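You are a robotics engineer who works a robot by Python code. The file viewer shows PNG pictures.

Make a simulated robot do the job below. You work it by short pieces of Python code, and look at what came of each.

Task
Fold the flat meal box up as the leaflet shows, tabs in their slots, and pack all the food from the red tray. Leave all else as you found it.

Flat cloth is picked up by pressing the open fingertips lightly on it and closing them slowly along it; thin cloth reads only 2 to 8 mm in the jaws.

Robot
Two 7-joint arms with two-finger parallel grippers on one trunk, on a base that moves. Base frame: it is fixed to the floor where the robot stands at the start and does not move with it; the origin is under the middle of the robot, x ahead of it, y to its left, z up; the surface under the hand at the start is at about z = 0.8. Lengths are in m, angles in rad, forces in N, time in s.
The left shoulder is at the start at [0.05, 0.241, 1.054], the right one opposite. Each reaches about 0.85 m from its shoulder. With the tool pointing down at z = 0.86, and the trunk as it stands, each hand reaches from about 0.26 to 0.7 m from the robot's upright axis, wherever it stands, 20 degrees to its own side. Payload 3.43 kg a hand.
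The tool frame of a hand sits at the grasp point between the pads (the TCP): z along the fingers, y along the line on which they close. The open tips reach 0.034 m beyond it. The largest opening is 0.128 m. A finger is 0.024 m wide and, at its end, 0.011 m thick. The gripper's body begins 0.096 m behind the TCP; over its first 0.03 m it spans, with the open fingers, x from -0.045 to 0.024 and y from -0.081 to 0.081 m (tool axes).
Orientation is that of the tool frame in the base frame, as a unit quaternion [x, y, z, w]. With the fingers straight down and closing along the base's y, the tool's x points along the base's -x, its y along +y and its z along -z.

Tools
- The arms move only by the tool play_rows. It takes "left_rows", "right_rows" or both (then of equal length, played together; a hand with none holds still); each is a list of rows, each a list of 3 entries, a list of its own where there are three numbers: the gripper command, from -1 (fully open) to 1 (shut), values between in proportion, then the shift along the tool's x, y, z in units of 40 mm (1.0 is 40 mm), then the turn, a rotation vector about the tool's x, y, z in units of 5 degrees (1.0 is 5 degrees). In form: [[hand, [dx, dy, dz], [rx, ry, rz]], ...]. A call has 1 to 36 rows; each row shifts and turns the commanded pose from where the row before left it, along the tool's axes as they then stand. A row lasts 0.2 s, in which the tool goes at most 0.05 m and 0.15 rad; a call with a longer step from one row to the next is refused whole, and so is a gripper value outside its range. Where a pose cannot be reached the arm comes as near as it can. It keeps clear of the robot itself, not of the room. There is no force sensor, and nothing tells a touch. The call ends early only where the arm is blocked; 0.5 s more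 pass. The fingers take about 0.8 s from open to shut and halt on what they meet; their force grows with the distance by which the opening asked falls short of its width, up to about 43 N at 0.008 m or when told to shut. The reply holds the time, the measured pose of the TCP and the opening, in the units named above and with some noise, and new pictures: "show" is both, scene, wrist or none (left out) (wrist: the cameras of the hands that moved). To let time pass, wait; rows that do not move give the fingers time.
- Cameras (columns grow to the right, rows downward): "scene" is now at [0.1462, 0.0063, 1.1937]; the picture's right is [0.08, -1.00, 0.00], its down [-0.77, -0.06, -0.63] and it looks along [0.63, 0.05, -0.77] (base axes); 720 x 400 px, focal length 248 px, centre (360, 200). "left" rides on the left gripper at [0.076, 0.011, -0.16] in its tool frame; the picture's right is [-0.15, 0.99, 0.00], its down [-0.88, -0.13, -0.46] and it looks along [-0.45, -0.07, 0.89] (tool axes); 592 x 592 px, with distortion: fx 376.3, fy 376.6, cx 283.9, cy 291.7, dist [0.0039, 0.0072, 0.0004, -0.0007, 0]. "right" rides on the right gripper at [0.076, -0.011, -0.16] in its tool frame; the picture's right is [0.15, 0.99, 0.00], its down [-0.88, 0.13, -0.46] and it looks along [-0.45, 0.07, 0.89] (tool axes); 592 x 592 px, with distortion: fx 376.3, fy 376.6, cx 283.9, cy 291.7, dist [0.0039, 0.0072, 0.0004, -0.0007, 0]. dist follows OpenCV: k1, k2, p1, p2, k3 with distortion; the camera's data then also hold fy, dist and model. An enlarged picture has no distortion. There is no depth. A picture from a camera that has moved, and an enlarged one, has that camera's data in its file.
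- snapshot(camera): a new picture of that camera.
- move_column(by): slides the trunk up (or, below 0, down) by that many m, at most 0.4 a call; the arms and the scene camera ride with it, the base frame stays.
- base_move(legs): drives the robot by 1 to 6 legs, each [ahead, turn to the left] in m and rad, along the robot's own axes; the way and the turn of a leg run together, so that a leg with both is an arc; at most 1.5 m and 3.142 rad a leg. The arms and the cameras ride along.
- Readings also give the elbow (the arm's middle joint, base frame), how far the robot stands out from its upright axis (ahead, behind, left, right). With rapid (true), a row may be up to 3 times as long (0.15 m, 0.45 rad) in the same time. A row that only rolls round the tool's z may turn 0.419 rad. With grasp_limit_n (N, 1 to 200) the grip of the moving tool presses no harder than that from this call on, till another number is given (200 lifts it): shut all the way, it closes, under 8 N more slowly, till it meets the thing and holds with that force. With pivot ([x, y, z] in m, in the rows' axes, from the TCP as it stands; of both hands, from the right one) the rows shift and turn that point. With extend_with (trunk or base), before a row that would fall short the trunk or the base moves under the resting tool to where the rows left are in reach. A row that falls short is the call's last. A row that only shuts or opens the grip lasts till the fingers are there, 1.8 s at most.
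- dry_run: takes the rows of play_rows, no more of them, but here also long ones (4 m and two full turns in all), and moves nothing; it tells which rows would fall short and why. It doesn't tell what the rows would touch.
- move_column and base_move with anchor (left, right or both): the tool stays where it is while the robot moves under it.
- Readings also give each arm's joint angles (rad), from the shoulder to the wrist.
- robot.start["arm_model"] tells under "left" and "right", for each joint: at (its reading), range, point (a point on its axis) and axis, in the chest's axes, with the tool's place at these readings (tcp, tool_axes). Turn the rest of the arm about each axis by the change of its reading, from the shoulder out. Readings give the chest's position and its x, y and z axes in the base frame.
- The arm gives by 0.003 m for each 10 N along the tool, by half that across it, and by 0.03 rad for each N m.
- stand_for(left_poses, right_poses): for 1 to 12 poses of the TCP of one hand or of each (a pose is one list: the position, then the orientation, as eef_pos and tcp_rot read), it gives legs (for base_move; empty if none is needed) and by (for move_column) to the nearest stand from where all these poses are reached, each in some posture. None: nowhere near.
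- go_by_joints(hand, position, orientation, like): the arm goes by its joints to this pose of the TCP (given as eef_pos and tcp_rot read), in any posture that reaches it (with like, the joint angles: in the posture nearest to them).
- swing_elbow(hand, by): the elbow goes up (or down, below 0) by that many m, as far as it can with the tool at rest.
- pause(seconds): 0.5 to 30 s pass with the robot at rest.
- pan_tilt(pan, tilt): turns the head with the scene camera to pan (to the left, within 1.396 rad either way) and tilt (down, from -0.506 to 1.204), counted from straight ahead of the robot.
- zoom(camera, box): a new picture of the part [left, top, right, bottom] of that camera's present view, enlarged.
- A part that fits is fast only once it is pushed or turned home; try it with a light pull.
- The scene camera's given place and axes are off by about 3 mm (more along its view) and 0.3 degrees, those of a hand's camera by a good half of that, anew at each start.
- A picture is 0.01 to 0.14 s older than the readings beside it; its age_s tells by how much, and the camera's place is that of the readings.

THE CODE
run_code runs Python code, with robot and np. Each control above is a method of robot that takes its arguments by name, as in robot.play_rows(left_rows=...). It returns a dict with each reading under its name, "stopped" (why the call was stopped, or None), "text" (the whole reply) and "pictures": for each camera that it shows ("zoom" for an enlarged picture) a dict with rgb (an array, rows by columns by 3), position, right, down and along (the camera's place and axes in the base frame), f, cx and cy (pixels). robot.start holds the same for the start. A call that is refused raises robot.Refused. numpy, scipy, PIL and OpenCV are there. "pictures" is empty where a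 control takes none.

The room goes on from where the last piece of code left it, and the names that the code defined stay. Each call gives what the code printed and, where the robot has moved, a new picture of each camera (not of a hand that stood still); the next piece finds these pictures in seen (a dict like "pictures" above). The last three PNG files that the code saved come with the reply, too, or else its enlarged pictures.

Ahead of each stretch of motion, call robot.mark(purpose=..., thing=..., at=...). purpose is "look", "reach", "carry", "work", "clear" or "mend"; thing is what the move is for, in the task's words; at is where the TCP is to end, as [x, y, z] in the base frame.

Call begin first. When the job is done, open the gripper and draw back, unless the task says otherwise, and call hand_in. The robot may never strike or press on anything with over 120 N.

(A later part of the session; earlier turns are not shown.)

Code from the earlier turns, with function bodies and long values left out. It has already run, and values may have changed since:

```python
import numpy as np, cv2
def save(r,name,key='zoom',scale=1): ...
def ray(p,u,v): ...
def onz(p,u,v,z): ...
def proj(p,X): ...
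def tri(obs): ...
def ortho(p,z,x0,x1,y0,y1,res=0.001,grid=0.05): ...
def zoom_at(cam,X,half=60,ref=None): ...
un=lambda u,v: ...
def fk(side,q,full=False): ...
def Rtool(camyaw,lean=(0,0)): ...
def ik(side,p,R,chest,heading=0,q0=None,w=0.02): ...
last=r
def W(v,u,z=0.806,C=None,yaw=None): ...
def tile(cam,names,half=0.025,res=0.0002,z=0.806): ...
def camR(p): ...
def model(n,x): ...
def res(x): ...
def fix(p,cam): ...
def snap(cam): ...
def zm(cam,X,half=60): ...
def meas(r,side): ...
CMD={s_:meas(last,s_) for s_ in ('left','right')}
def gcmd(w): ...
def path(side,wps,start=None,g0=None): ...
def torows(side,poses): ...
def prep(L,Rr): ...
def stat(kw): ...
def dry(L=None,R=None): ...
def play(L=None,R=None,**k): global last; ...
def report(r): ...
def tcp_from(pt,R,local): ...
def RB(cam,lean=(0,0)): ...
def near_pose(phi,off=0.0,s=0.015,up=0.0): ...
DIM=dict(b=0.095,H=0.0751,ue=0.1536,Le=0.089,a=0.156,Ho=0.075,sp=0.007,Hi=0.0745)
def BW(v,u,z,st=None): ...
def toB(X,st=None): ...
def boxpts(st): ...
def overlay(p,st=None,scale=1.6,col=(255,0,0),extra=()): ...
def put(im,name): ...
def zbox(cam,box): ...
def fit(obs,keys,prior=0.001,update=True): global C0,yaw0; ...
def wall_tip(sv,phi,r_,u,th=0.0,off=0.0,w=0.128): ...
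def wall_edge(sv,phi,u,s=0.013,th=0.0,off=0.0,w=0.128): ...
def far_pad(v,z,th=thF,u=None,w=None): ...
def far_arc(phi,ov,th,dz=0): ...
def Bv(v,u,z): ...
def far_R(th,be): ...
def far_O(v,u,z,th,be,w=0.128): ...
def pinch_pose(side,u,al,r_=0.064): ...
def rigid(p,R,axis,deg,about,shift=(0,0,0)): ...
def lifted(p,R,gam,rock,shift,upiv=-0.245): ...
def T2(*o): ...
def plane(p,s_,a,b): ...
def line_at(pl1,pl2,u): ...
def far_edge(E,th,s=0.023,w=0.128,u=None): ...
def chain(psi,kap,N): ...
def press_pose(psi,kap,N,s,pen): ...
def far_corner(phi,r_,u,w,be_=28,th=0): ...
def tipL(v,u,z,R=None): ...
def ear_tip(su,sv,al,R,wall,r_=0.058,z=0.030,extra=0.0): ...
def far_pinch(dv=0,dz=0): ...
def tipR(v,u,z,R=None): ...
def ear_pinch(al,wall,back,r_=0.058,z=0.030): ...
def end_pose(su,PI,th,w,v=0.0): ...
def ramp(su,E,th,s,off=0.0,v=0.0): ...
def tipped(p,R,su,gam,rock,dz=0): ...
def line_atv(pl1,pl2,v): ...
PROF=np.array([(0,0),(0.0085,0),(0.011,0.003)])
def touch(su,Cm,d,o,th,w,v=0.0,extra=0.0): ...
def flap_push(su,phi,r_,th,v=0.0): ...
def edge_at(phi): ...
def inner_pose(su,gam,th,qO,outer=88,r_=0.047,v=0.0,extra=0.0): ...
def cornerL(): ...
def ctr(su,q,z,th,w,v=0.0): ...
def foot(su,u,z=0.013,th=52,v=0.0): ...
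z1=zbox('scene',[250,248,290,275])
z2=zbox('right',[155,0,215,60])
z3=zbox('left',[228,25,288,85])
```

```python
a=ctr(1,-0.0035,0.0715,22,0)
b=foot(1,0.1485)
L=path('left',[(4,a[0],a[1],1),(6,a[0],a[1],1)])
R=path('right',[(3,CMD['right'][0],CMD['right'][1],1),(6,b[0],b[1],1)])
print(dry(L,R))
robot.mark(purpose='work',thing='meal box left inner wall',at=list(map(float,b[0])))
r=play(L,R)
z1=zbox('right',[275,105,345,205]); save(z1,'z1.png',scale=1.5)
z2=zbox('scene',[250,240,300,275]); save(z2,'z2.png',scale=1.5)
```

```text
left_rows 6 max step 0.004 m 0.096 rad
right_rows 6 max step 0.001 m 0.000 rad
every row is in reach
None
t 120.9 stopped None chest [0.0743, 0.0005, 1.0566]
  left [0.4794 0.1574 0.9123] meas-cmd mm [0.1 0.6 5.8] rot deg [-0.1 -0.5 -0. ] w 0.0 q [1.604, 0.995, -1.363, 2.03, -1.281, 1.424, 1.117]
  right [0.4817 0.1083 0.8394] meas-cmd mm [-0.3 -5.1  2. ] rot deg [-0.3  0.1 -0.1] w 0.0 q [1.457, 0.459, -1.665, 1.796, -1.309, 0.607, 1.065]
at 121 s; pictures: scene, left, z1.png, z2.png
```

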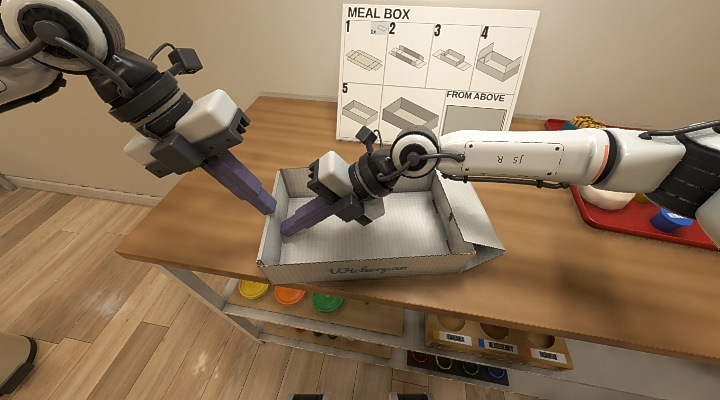

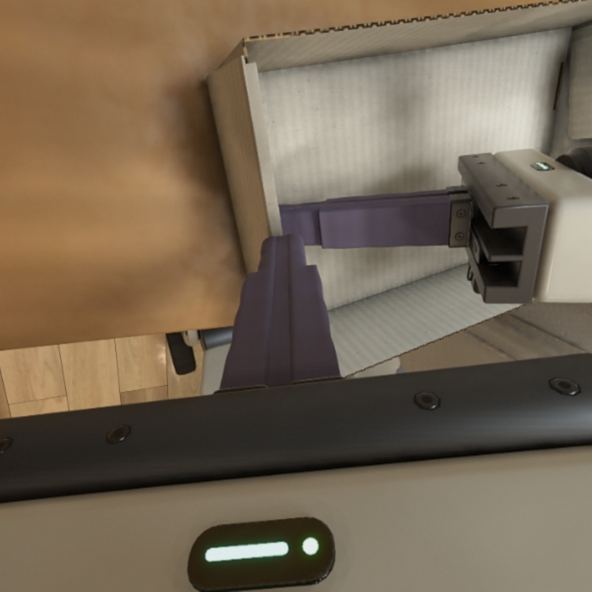

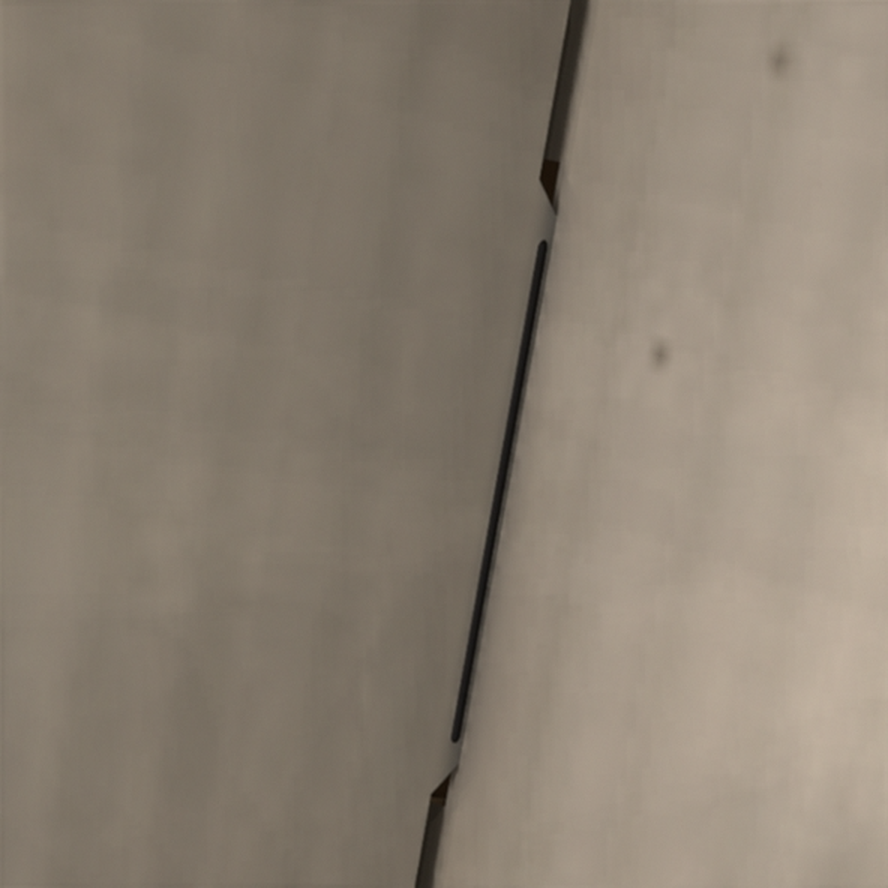

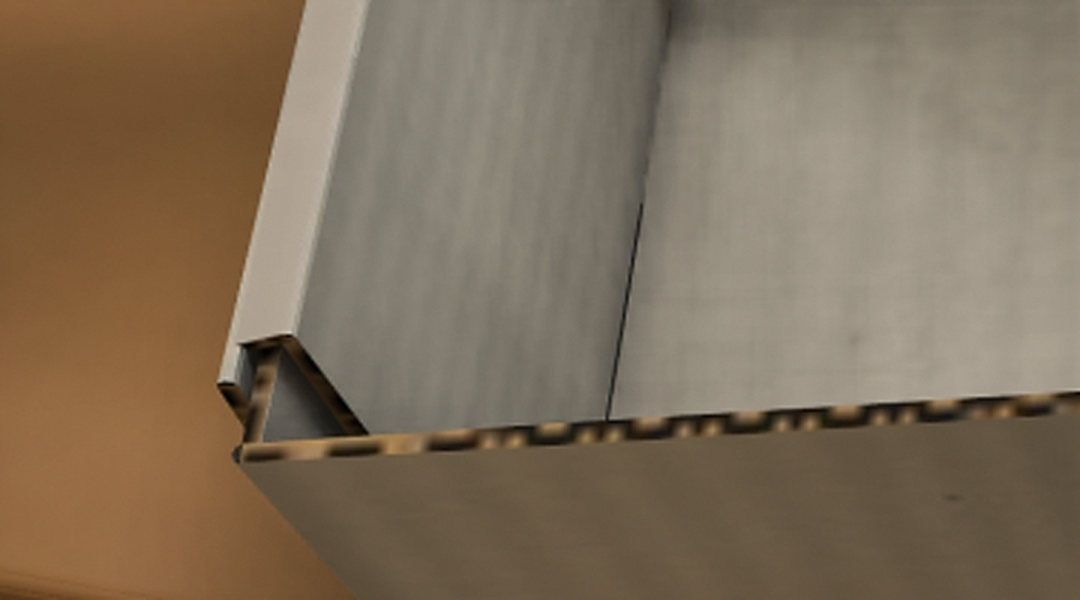

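```python
a=ctr(1,-0.0045,0.069,22,0)
b=foot(1,0.1525,z=0.014)
L=path('left',[(2,a[0],a[1],1),(4,a[0],a[1],1)])
R=path('right',[(4,b[0],b[1],1)])
robot.mark(purpose='work',thing='meal box left inner wall',at=list(map(float,b[0])))
r=play(L,R)
z1=zbox('right',[275,105,345,205]); save(z1,'z1.png',scale=1.5)
z2=zbox('scene',[250,240,300,275]); save(z2,'z2.png',scale=1.5)
```

```text
t 121.8 stopped None chest [0.074, 0.0002, 1.0567]
  left [0.4794 0.1571 0.9122] meas-cmd mm [0.1 1.3 8.2] rot deg [-0.1 -0.5 -0. ] w 0.0 q [1.602, 0.995, -1.361, 2.03, -1.283, 1.424, 1.117]
  right [0.4817 0.1104 0.8388] meas-cmd mm [-0.  -7.   0.4] rot deg [-0.4 -0.1 -0.3] w 0.0 q [1.461, 0.456, -1.669, 1.796, -1.316, 0.607, 1.077]
at 122 s; pictures: scene, z1.png, z2.png
```

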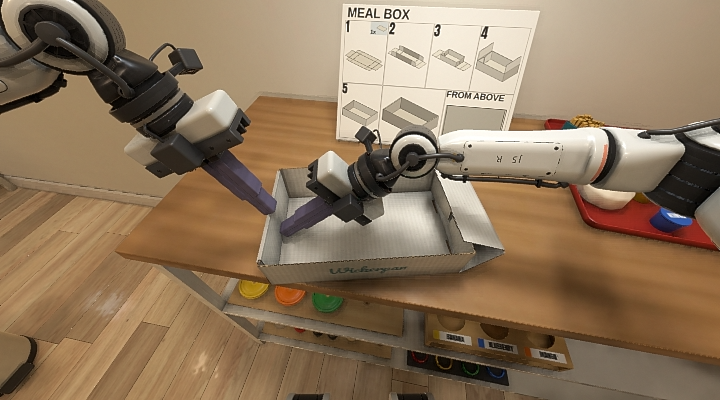

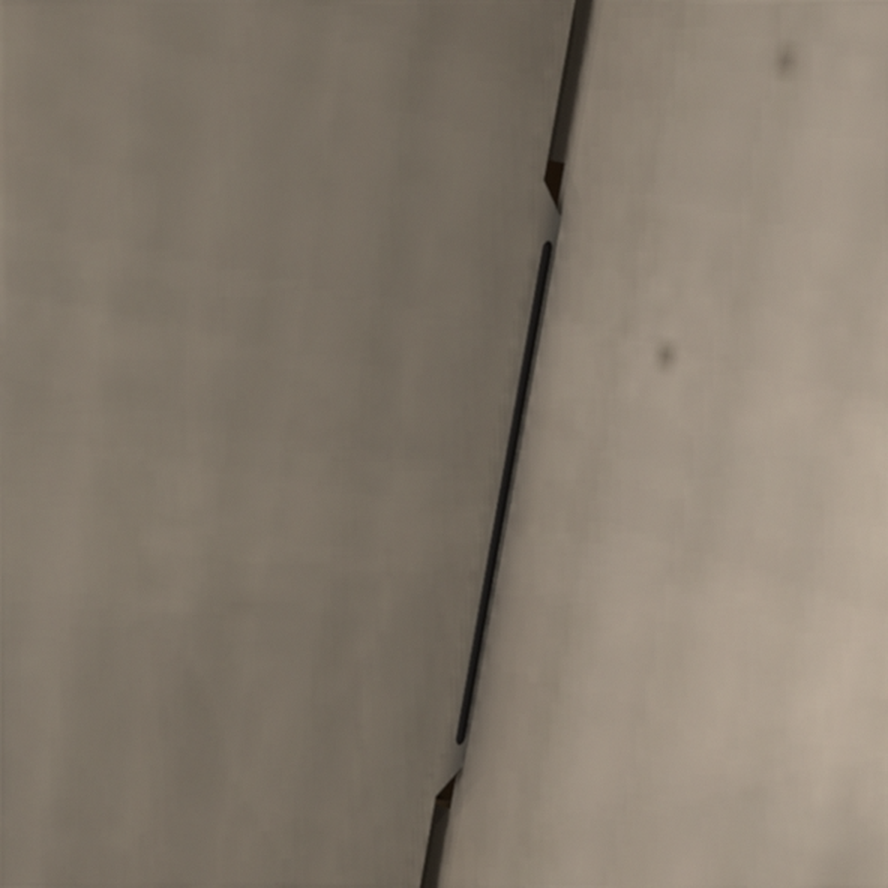

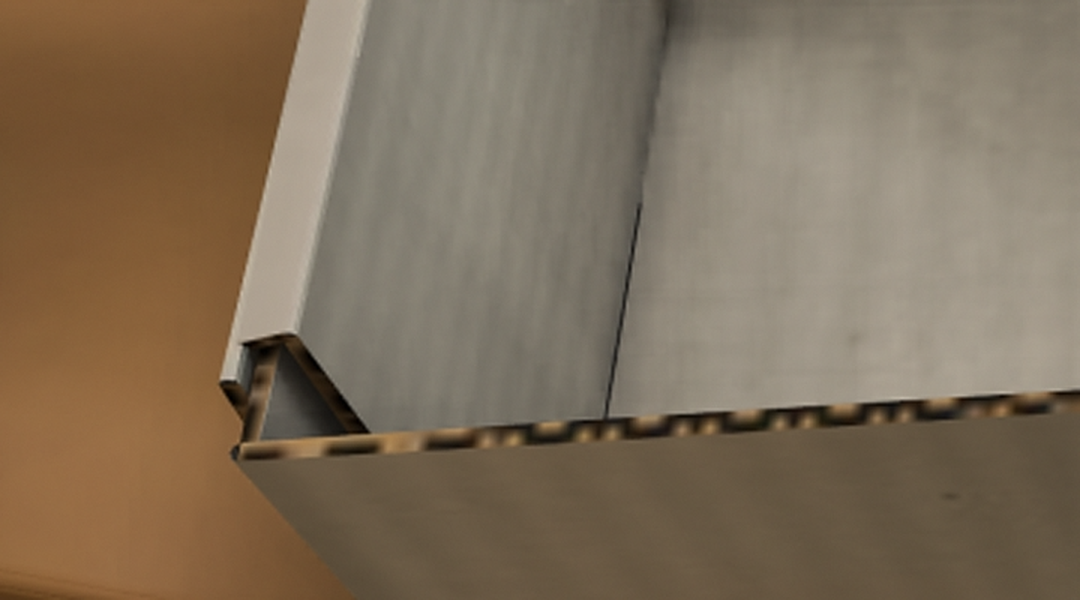

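```python
z1=zbox('right',[135,225,225,315]); save(z1,'z1.png',scale=1.5)
z2=zbox('scene',[255,190,305,245]); save(z2,'z2.png',scale=2)
z3=zbox('left',[245,190,325,270]); save(z3,'z3.png',scale=1.5)
```

```text
at 122 s; pictures: z1.png, z2.png, z3.png
```

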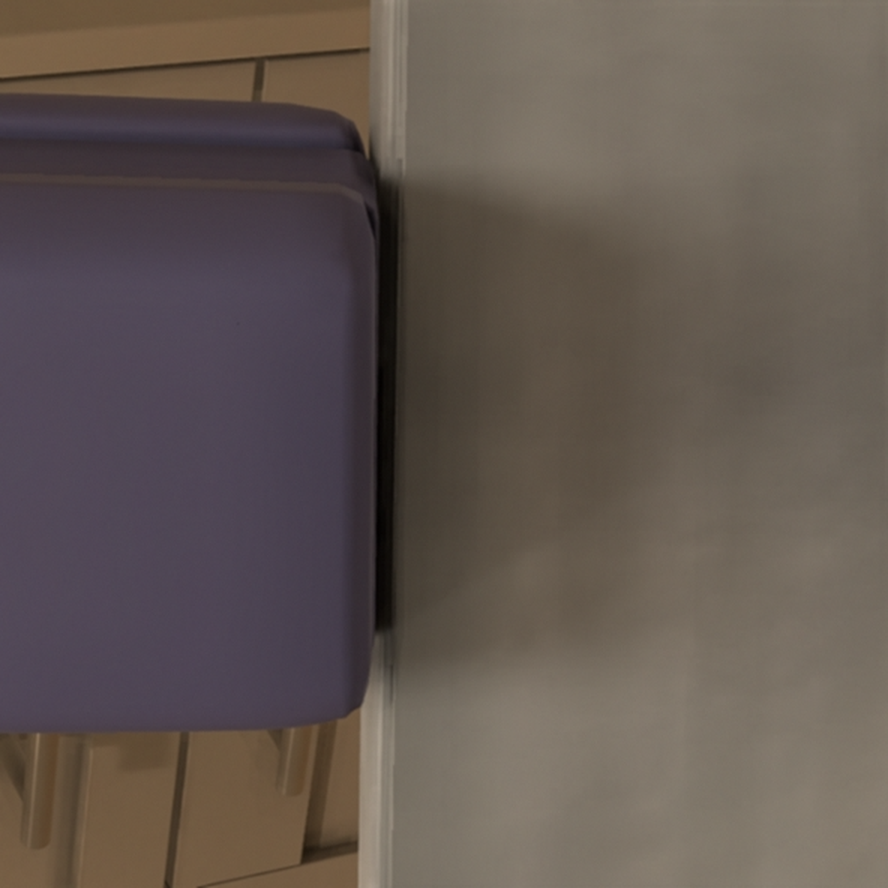

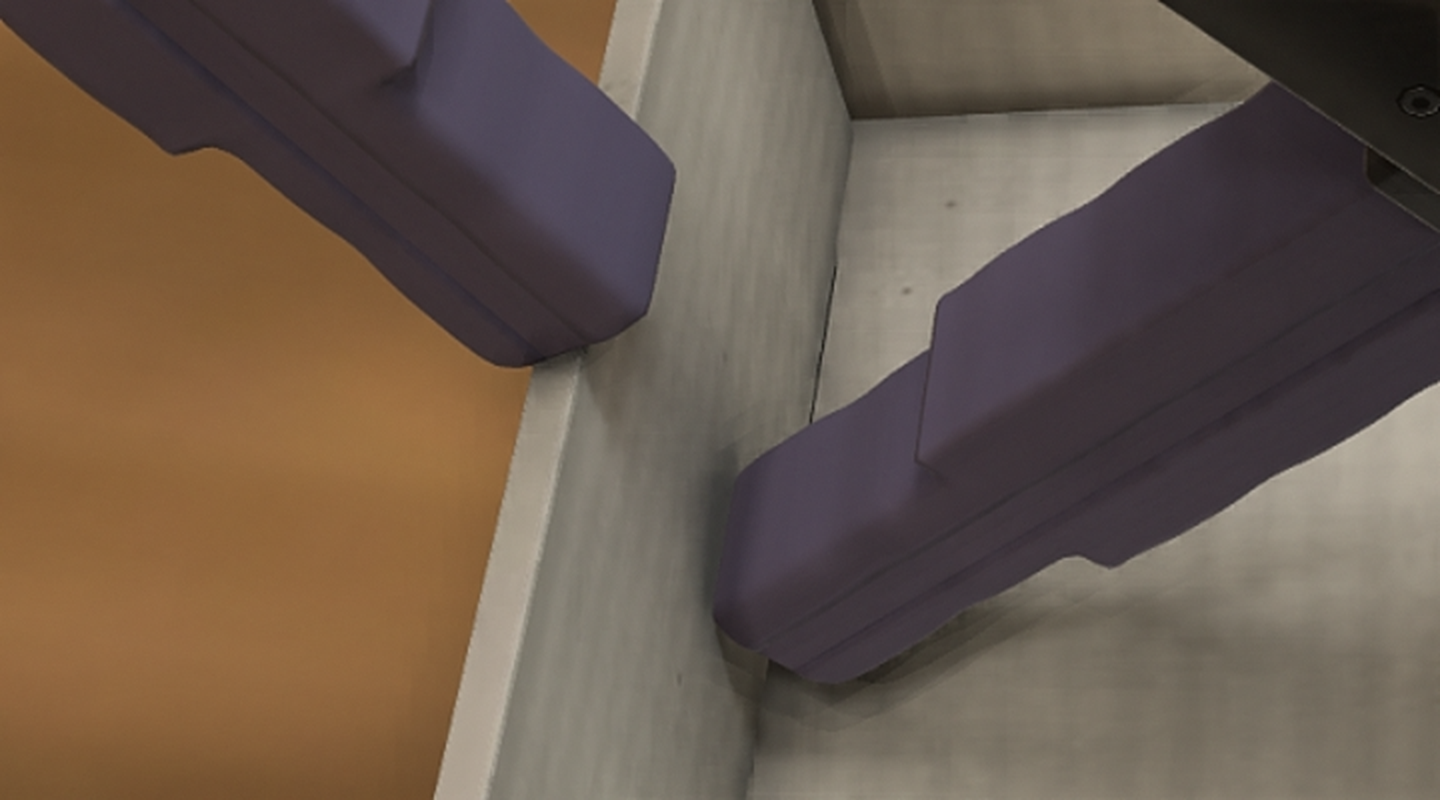

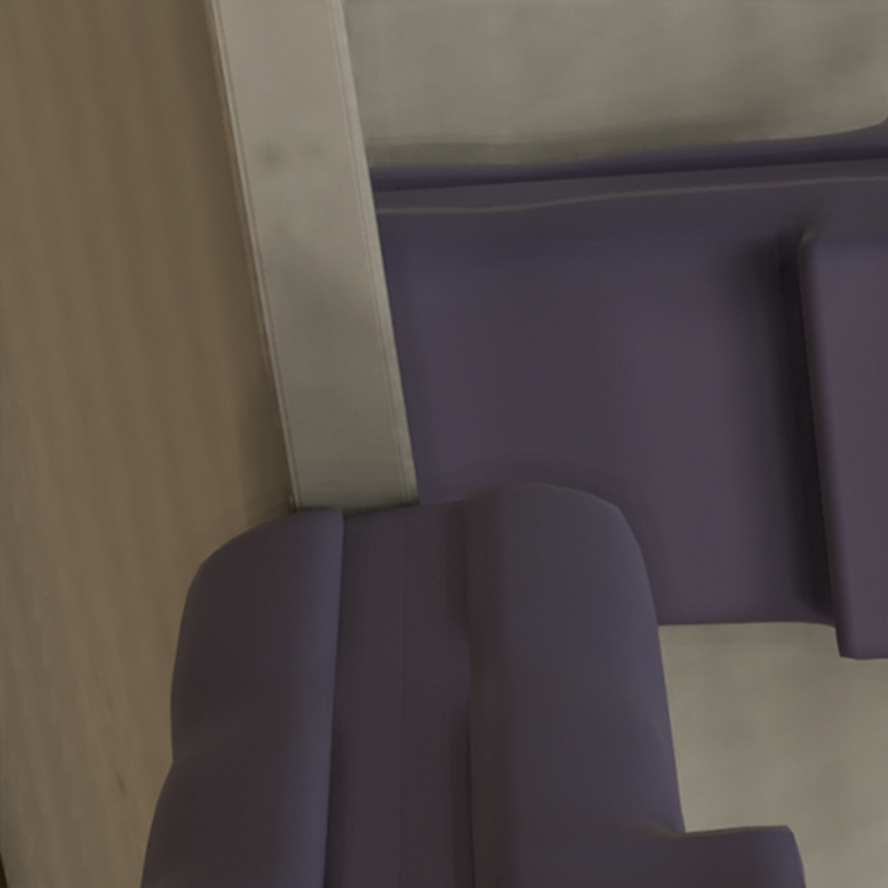

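```python
a=ctr(1,-0.005,0.0725,46,0)
b=foot(1,0.1525,z=0.0155)
L=path('left',[(4,a[0],a[1],1)])
R=path('right',[(4,b[0],b[1],1)])
print(dry(L,R))
robot.mark(purpose='work',thing='meal box left inner wall',at=list(map(float,a[0])))
r=play(L,R)
z1=zbox('right',[275,105,345,205]); save(z1,'z1.png',scale=1.5)
z2=zbox('scene',[250,240,300,275]); save(z2,'z2.png',scale=1.5)
z3=zbox('scene',[255,190,305,245]); save(z3,'z3.png',scale=1.5)
```

```text
left_rows 4 max step 0.004 m 0.105 rad
right_rows 4 max step 0.001 m 0.000 rad
every row is in reach
None
t 123.0 stopped None chest [0.0746, 0.0007, 1.0565]
  left [0.4799 0.1692 0.9044] meas-cmd mm [1.3 2.2 4.8] rot deg [-0.6 -0.1  0. ] w 0.0 q [1.342, 1.258, -1.272, 2.021, -1.007, 1.098, 0.7]
  right [0.4831 0.1131 0.8398] meas-cmd mm [ 1.4 -4.3 -0.1] rot deg [-0.7 -0.  -0.2] w 0.0 q [1.466, 0.449, -1.669, 1.792, -1.318, 0.611, 1.082]
at 123 s; pictures: scene, left, z1.png, z2.png, z3.png
```

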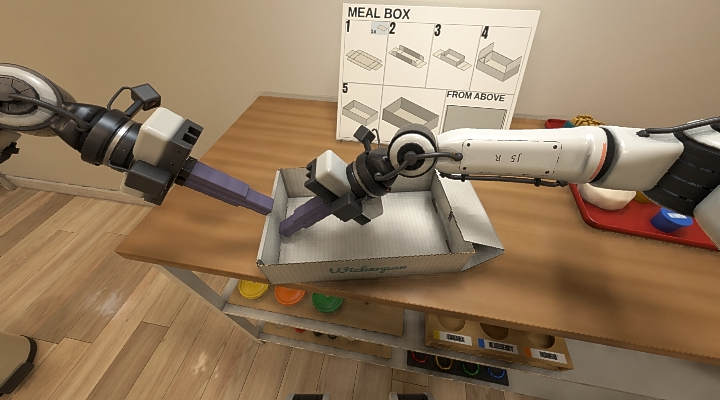

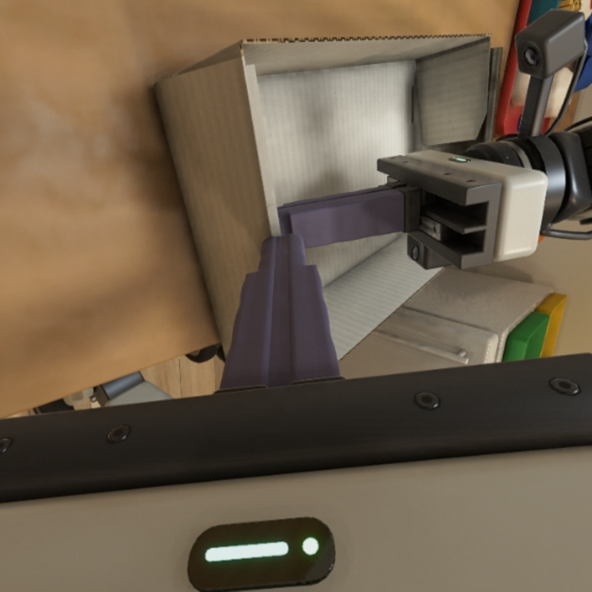

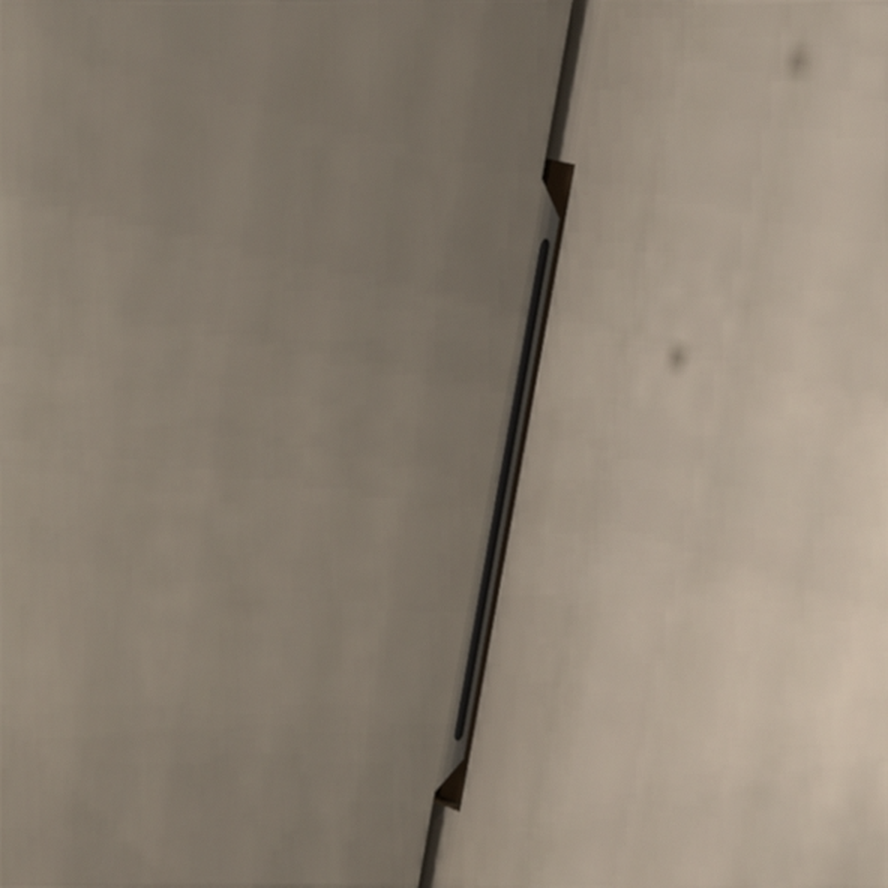

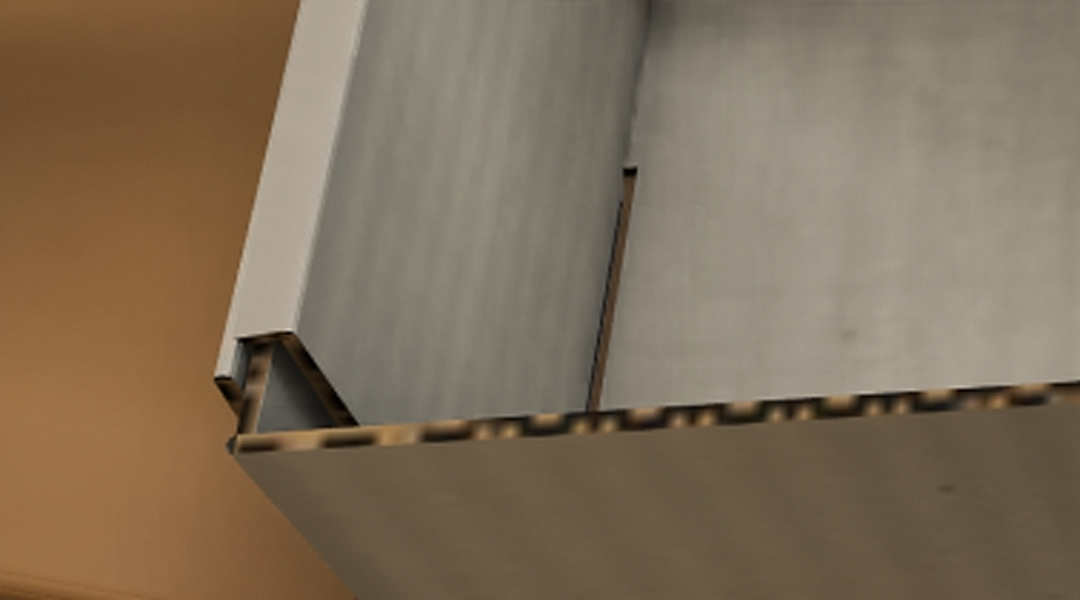

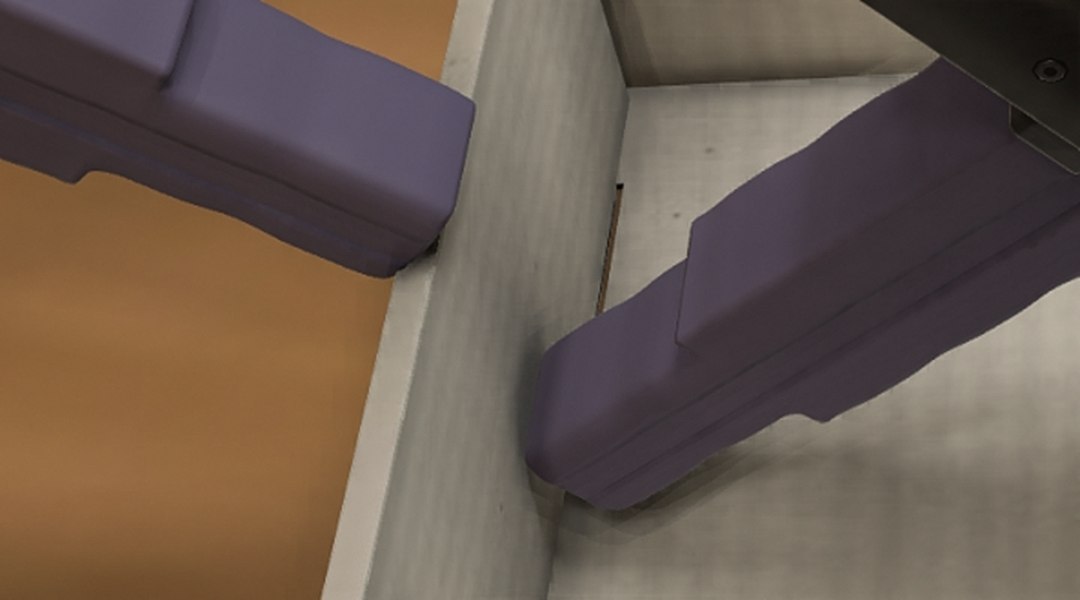

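```python
a1=ctr(1,-0.004,0.0705,22,0);a2=ctr(1,-0.003,0.066,-2,0);a3=ctr(1,-0.003,0.064,-2,0)
b=foot(1,0.1525,z=0.013)
L=path('left',[(3,a1[0],a1[1],1),(7,a2[0],a2[1],1),(9,a3[0],a3[1],1)])
R=path('right',[(3,CMD['right'][0],CMD['right'][1],1),(9,b[0],b[1],1)])
print(dry(L,R))
robot.mark(purpose='work',thing='meal box left tabs into their slots',at=list(map(float,a3[0])))
r=play(L,R)
z1=zbox('right',[275,105,345,205]); save(z1,'z1.png',scale=1.5)
z2=zbox('scene',[250,240,300,275]); save(z2,'z2.png',scale=1.5)
z3=zbox('right',[300,112,335,147]); save(z3,'z3.png',scale=1.5)
print(r['text'][:200])
```

```text
left_rows 9 max step 0.005 m 0.140 rad
right_rows 9 max step 0.001 m 0.000 rad
every row is in reach
None
t 125.0 stopped None chest [0.0741, 0.0002, 1.0564]
  left [0.4809 0.1435 0.9114] meas-cmd mm [0.8 0.1 9.9] rot deg [ 0.3 -0.5  0.2] w 0.0 q [1.754, 0.656, -1.491, 1.92, -1.382, 1.735, 1.347]
  right [0.4827 0.1117 0.8383] meas-cmd mm [ 1.  -5.7  0.9] rot deg [-0.7 -0.2 -0.3] w 0.0 q [1.463, 0.447, -1.67, 1.789, -1.319, 0.607, 1.08]
t: 125.0
left_eef_pos: [0.4809, 0.1435, 0.9114]
left_tcp_rot: [0.999, 0.033, 0.004, -0.02]
left_width: 0.0
left_joint angles: [1.754, 0.656, -1.491, 1.92, -1.382, 1.735, 1.347]
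left_elbow: [0.3787, 0.
at 125 s; pictures: scene, left, z1.png, z2.png, z3.png
```

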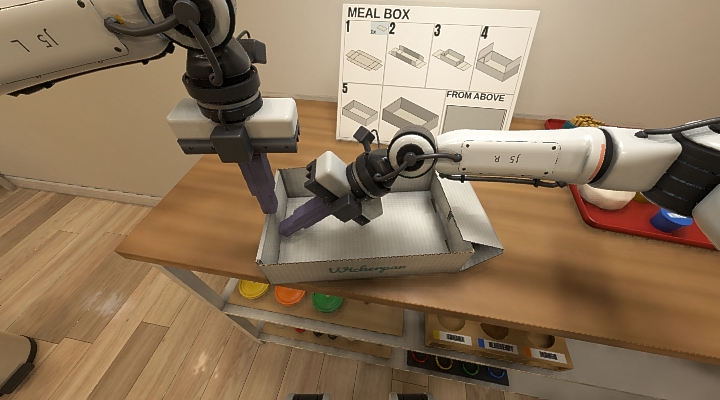

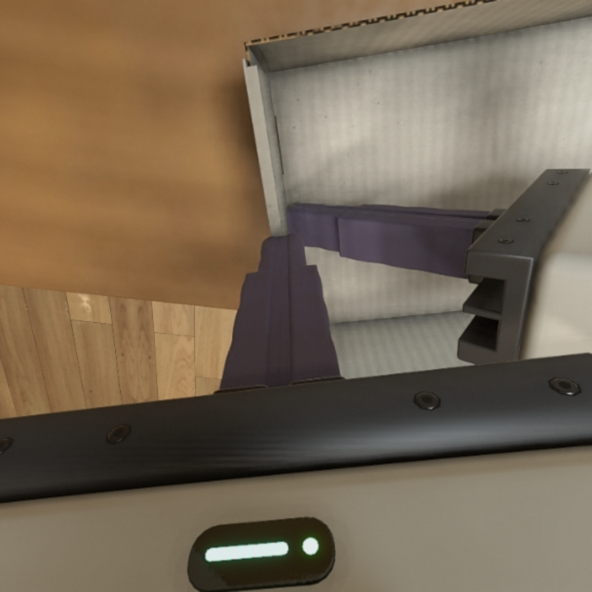

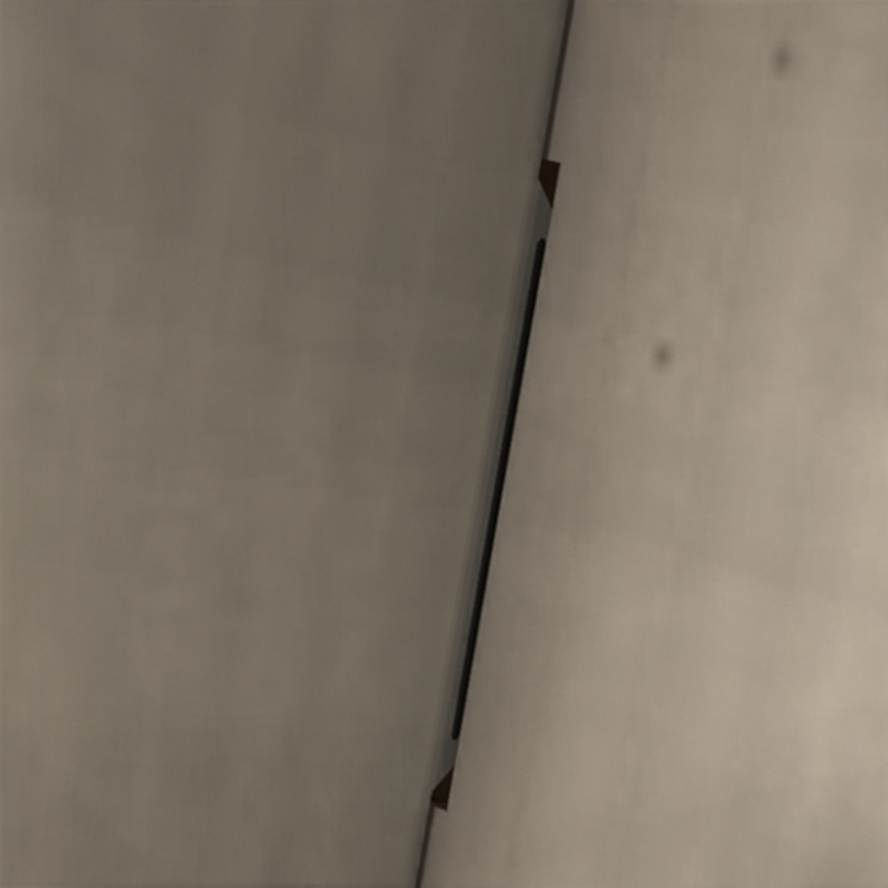

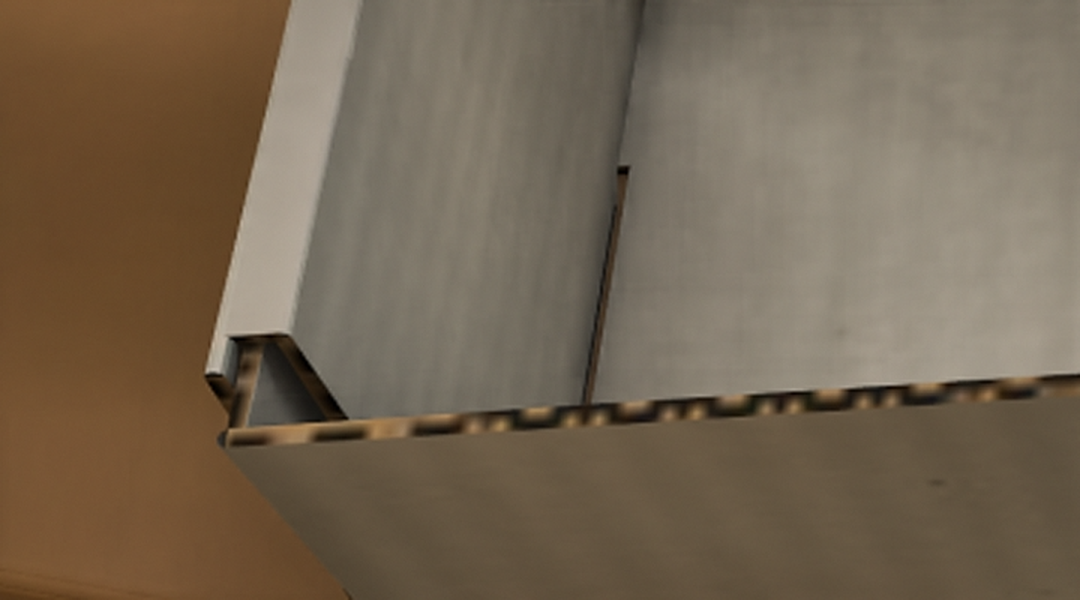

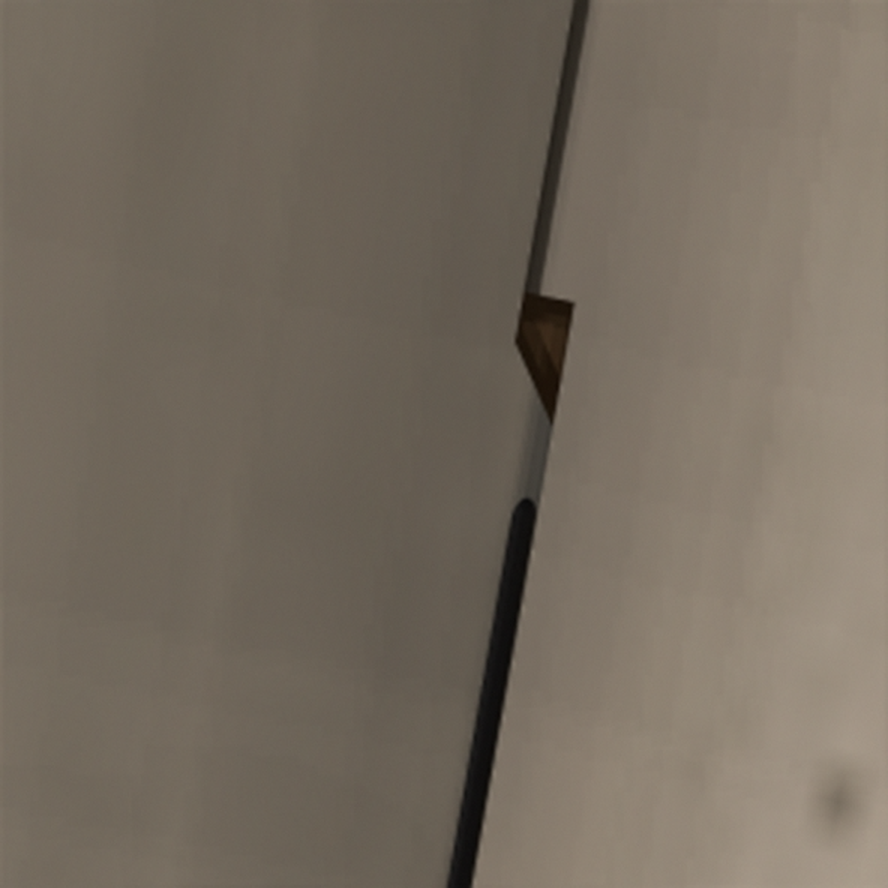

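```python
a=ctr(1,-0.006,0.10,3,0)
b=foot(1,0.132,z=0.018)
L=path('left',[(2,CMD['left'][0],CMD['left'][1],1),(5,a[0],a[1],1)])
R=path('right',[(3,b[0],b[1],1),(5,b[0],b[1],1)])
robot.mark(purpose='clear',thing='meal box left end wall',at=list(map(float,a[0])))
r=play(L,R)
pr=snap('right')
c=proj(pr,BW(0.05,0.15,0));print(c)
c=np.array(c).ravel()[:2]
z1=zbox('right',[int(c[0]-40),int(c[1]-50),int(c[0]+40),int(c[1]+50)]); save(z1,'z1.png',scale=1.5)
z2=zbox('scene',[250,240,300,275]); save(z2,'z2.png',scale=1.5)
z3=zbox('scene',[420,160,520,280]); save(z3,'z3.png',scale=2)
```

```text
t 126.8 stopped None chest [0.0761, -0.0003, 1.0566]
  left [0.4813 0.1428 0.9372] meas-cmd mm [ 1.2 -0.6 -0.3] rot deg [ 0.1  0.1 -0. ] w 0.0 q [1.77, 0.703, -1.428, 1.916, -1.316, 1.724, 1.312]
  right [0.4827 0.0965 0.8435] meas-cmd mm [-0.3 -0.4  1.1] rot deg [ 0.1 -0.  -0.2] w 0.0 q [1.456, 0.506, -1.649, 1.826, -1.29, 0.623, 1.04]
[304.0223 154.9973]
at 127 s; pictures: scene, right, left, z1.png, z2.png, z3.png
```

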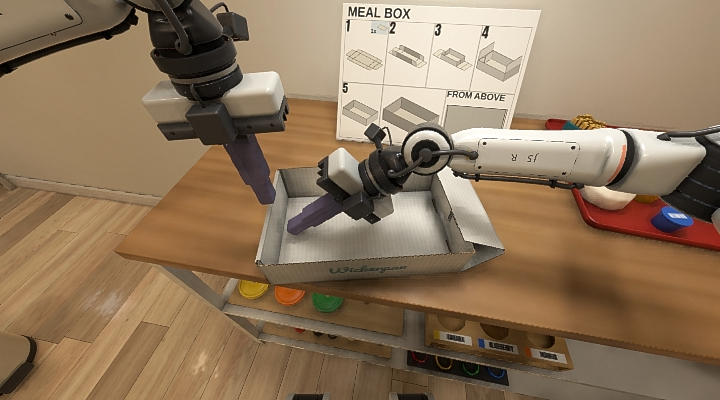

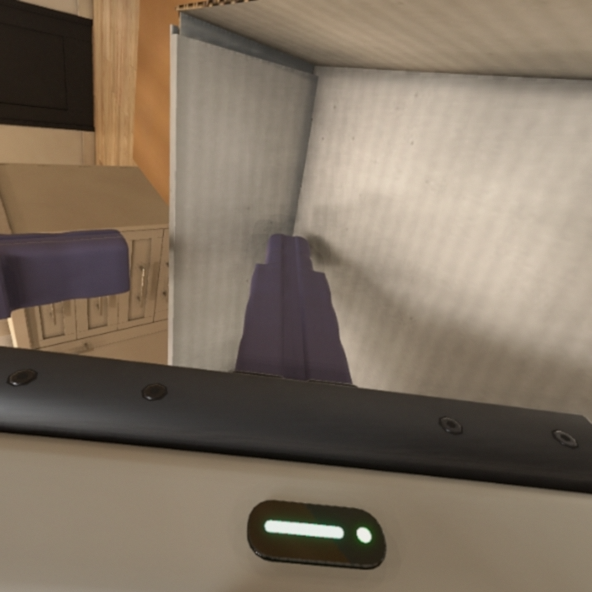

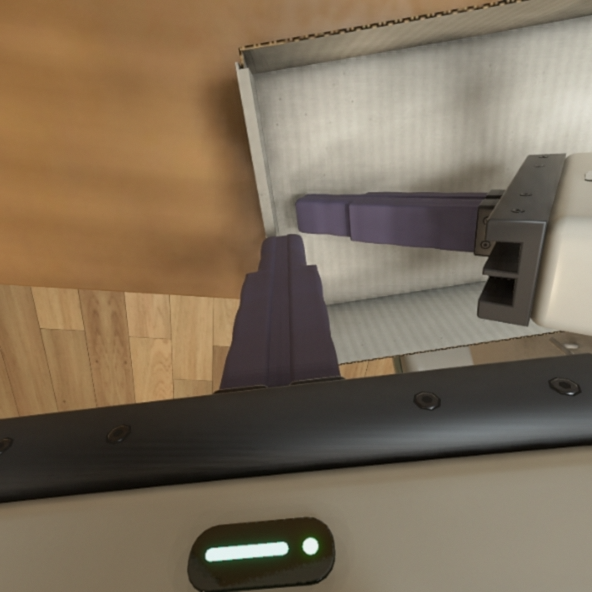

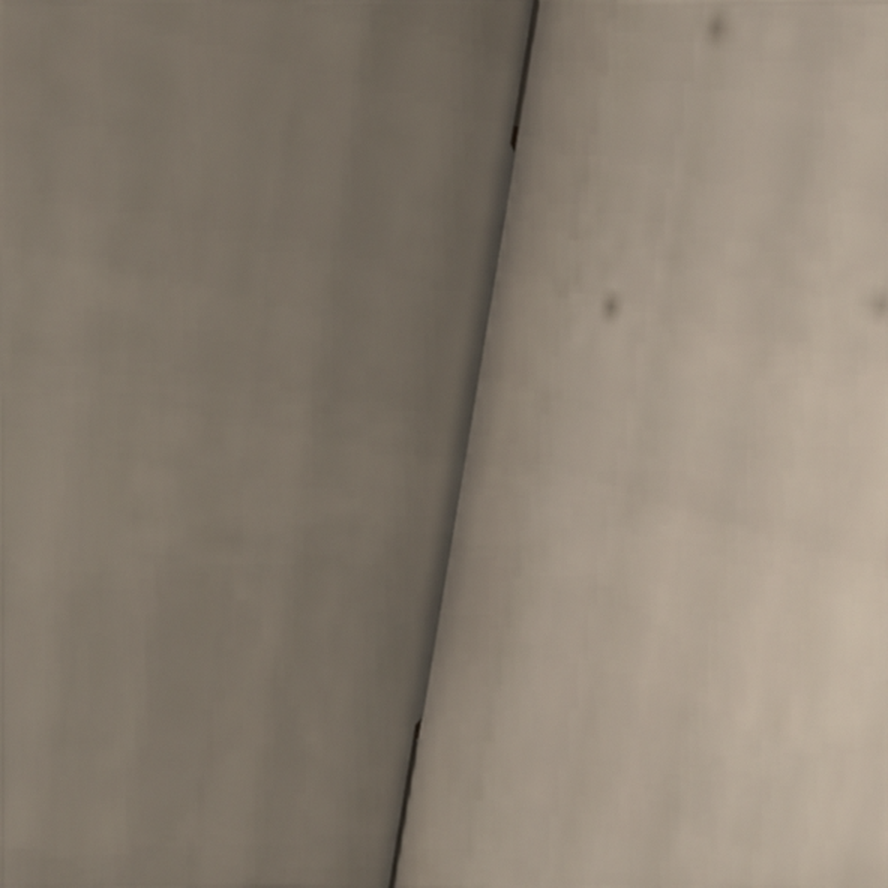

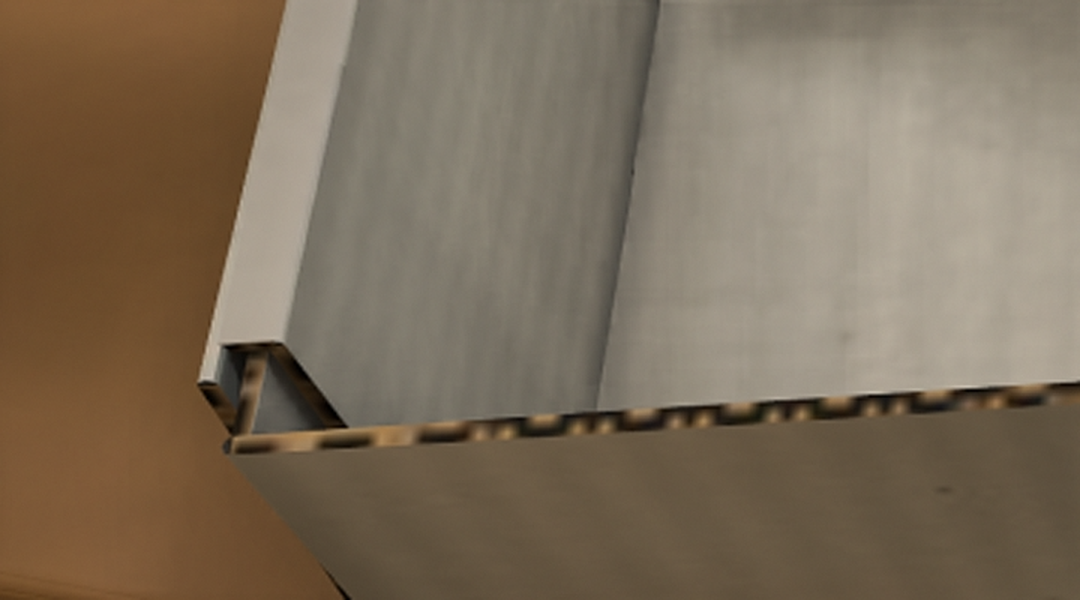

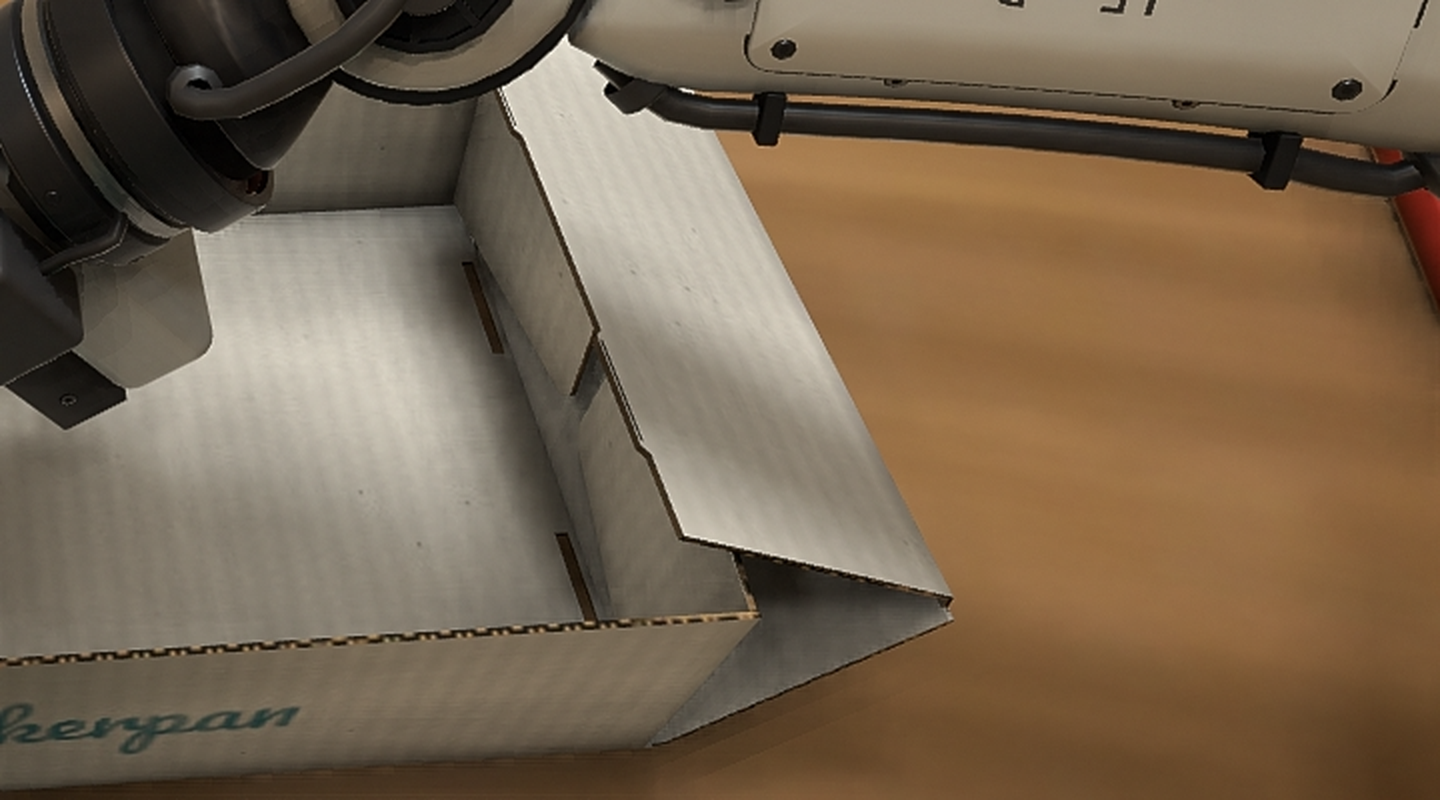

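```python
print(DIM,PROF)
za=zbox('scene',[420,160,520,280]);zb=zbox('scene',[240,160,340,295])
put(overlay(za,scale=2),'z1.png');put(overlay(zb,scale=2),'z2.png')
```

```text
{'b': 0.095, 'H': 0.0751, 'ue': 0.1536, 'Le': 0.089, 'a': 0.156, 'Ho': 0.075, 'sp': 0.007, 'Hi': 0.0745} [[0.     0.    ]
 [0.0085 0.    ]
 [0.011  0.003 ]]
at 127 s; pictures: z1.png, z2.png
```

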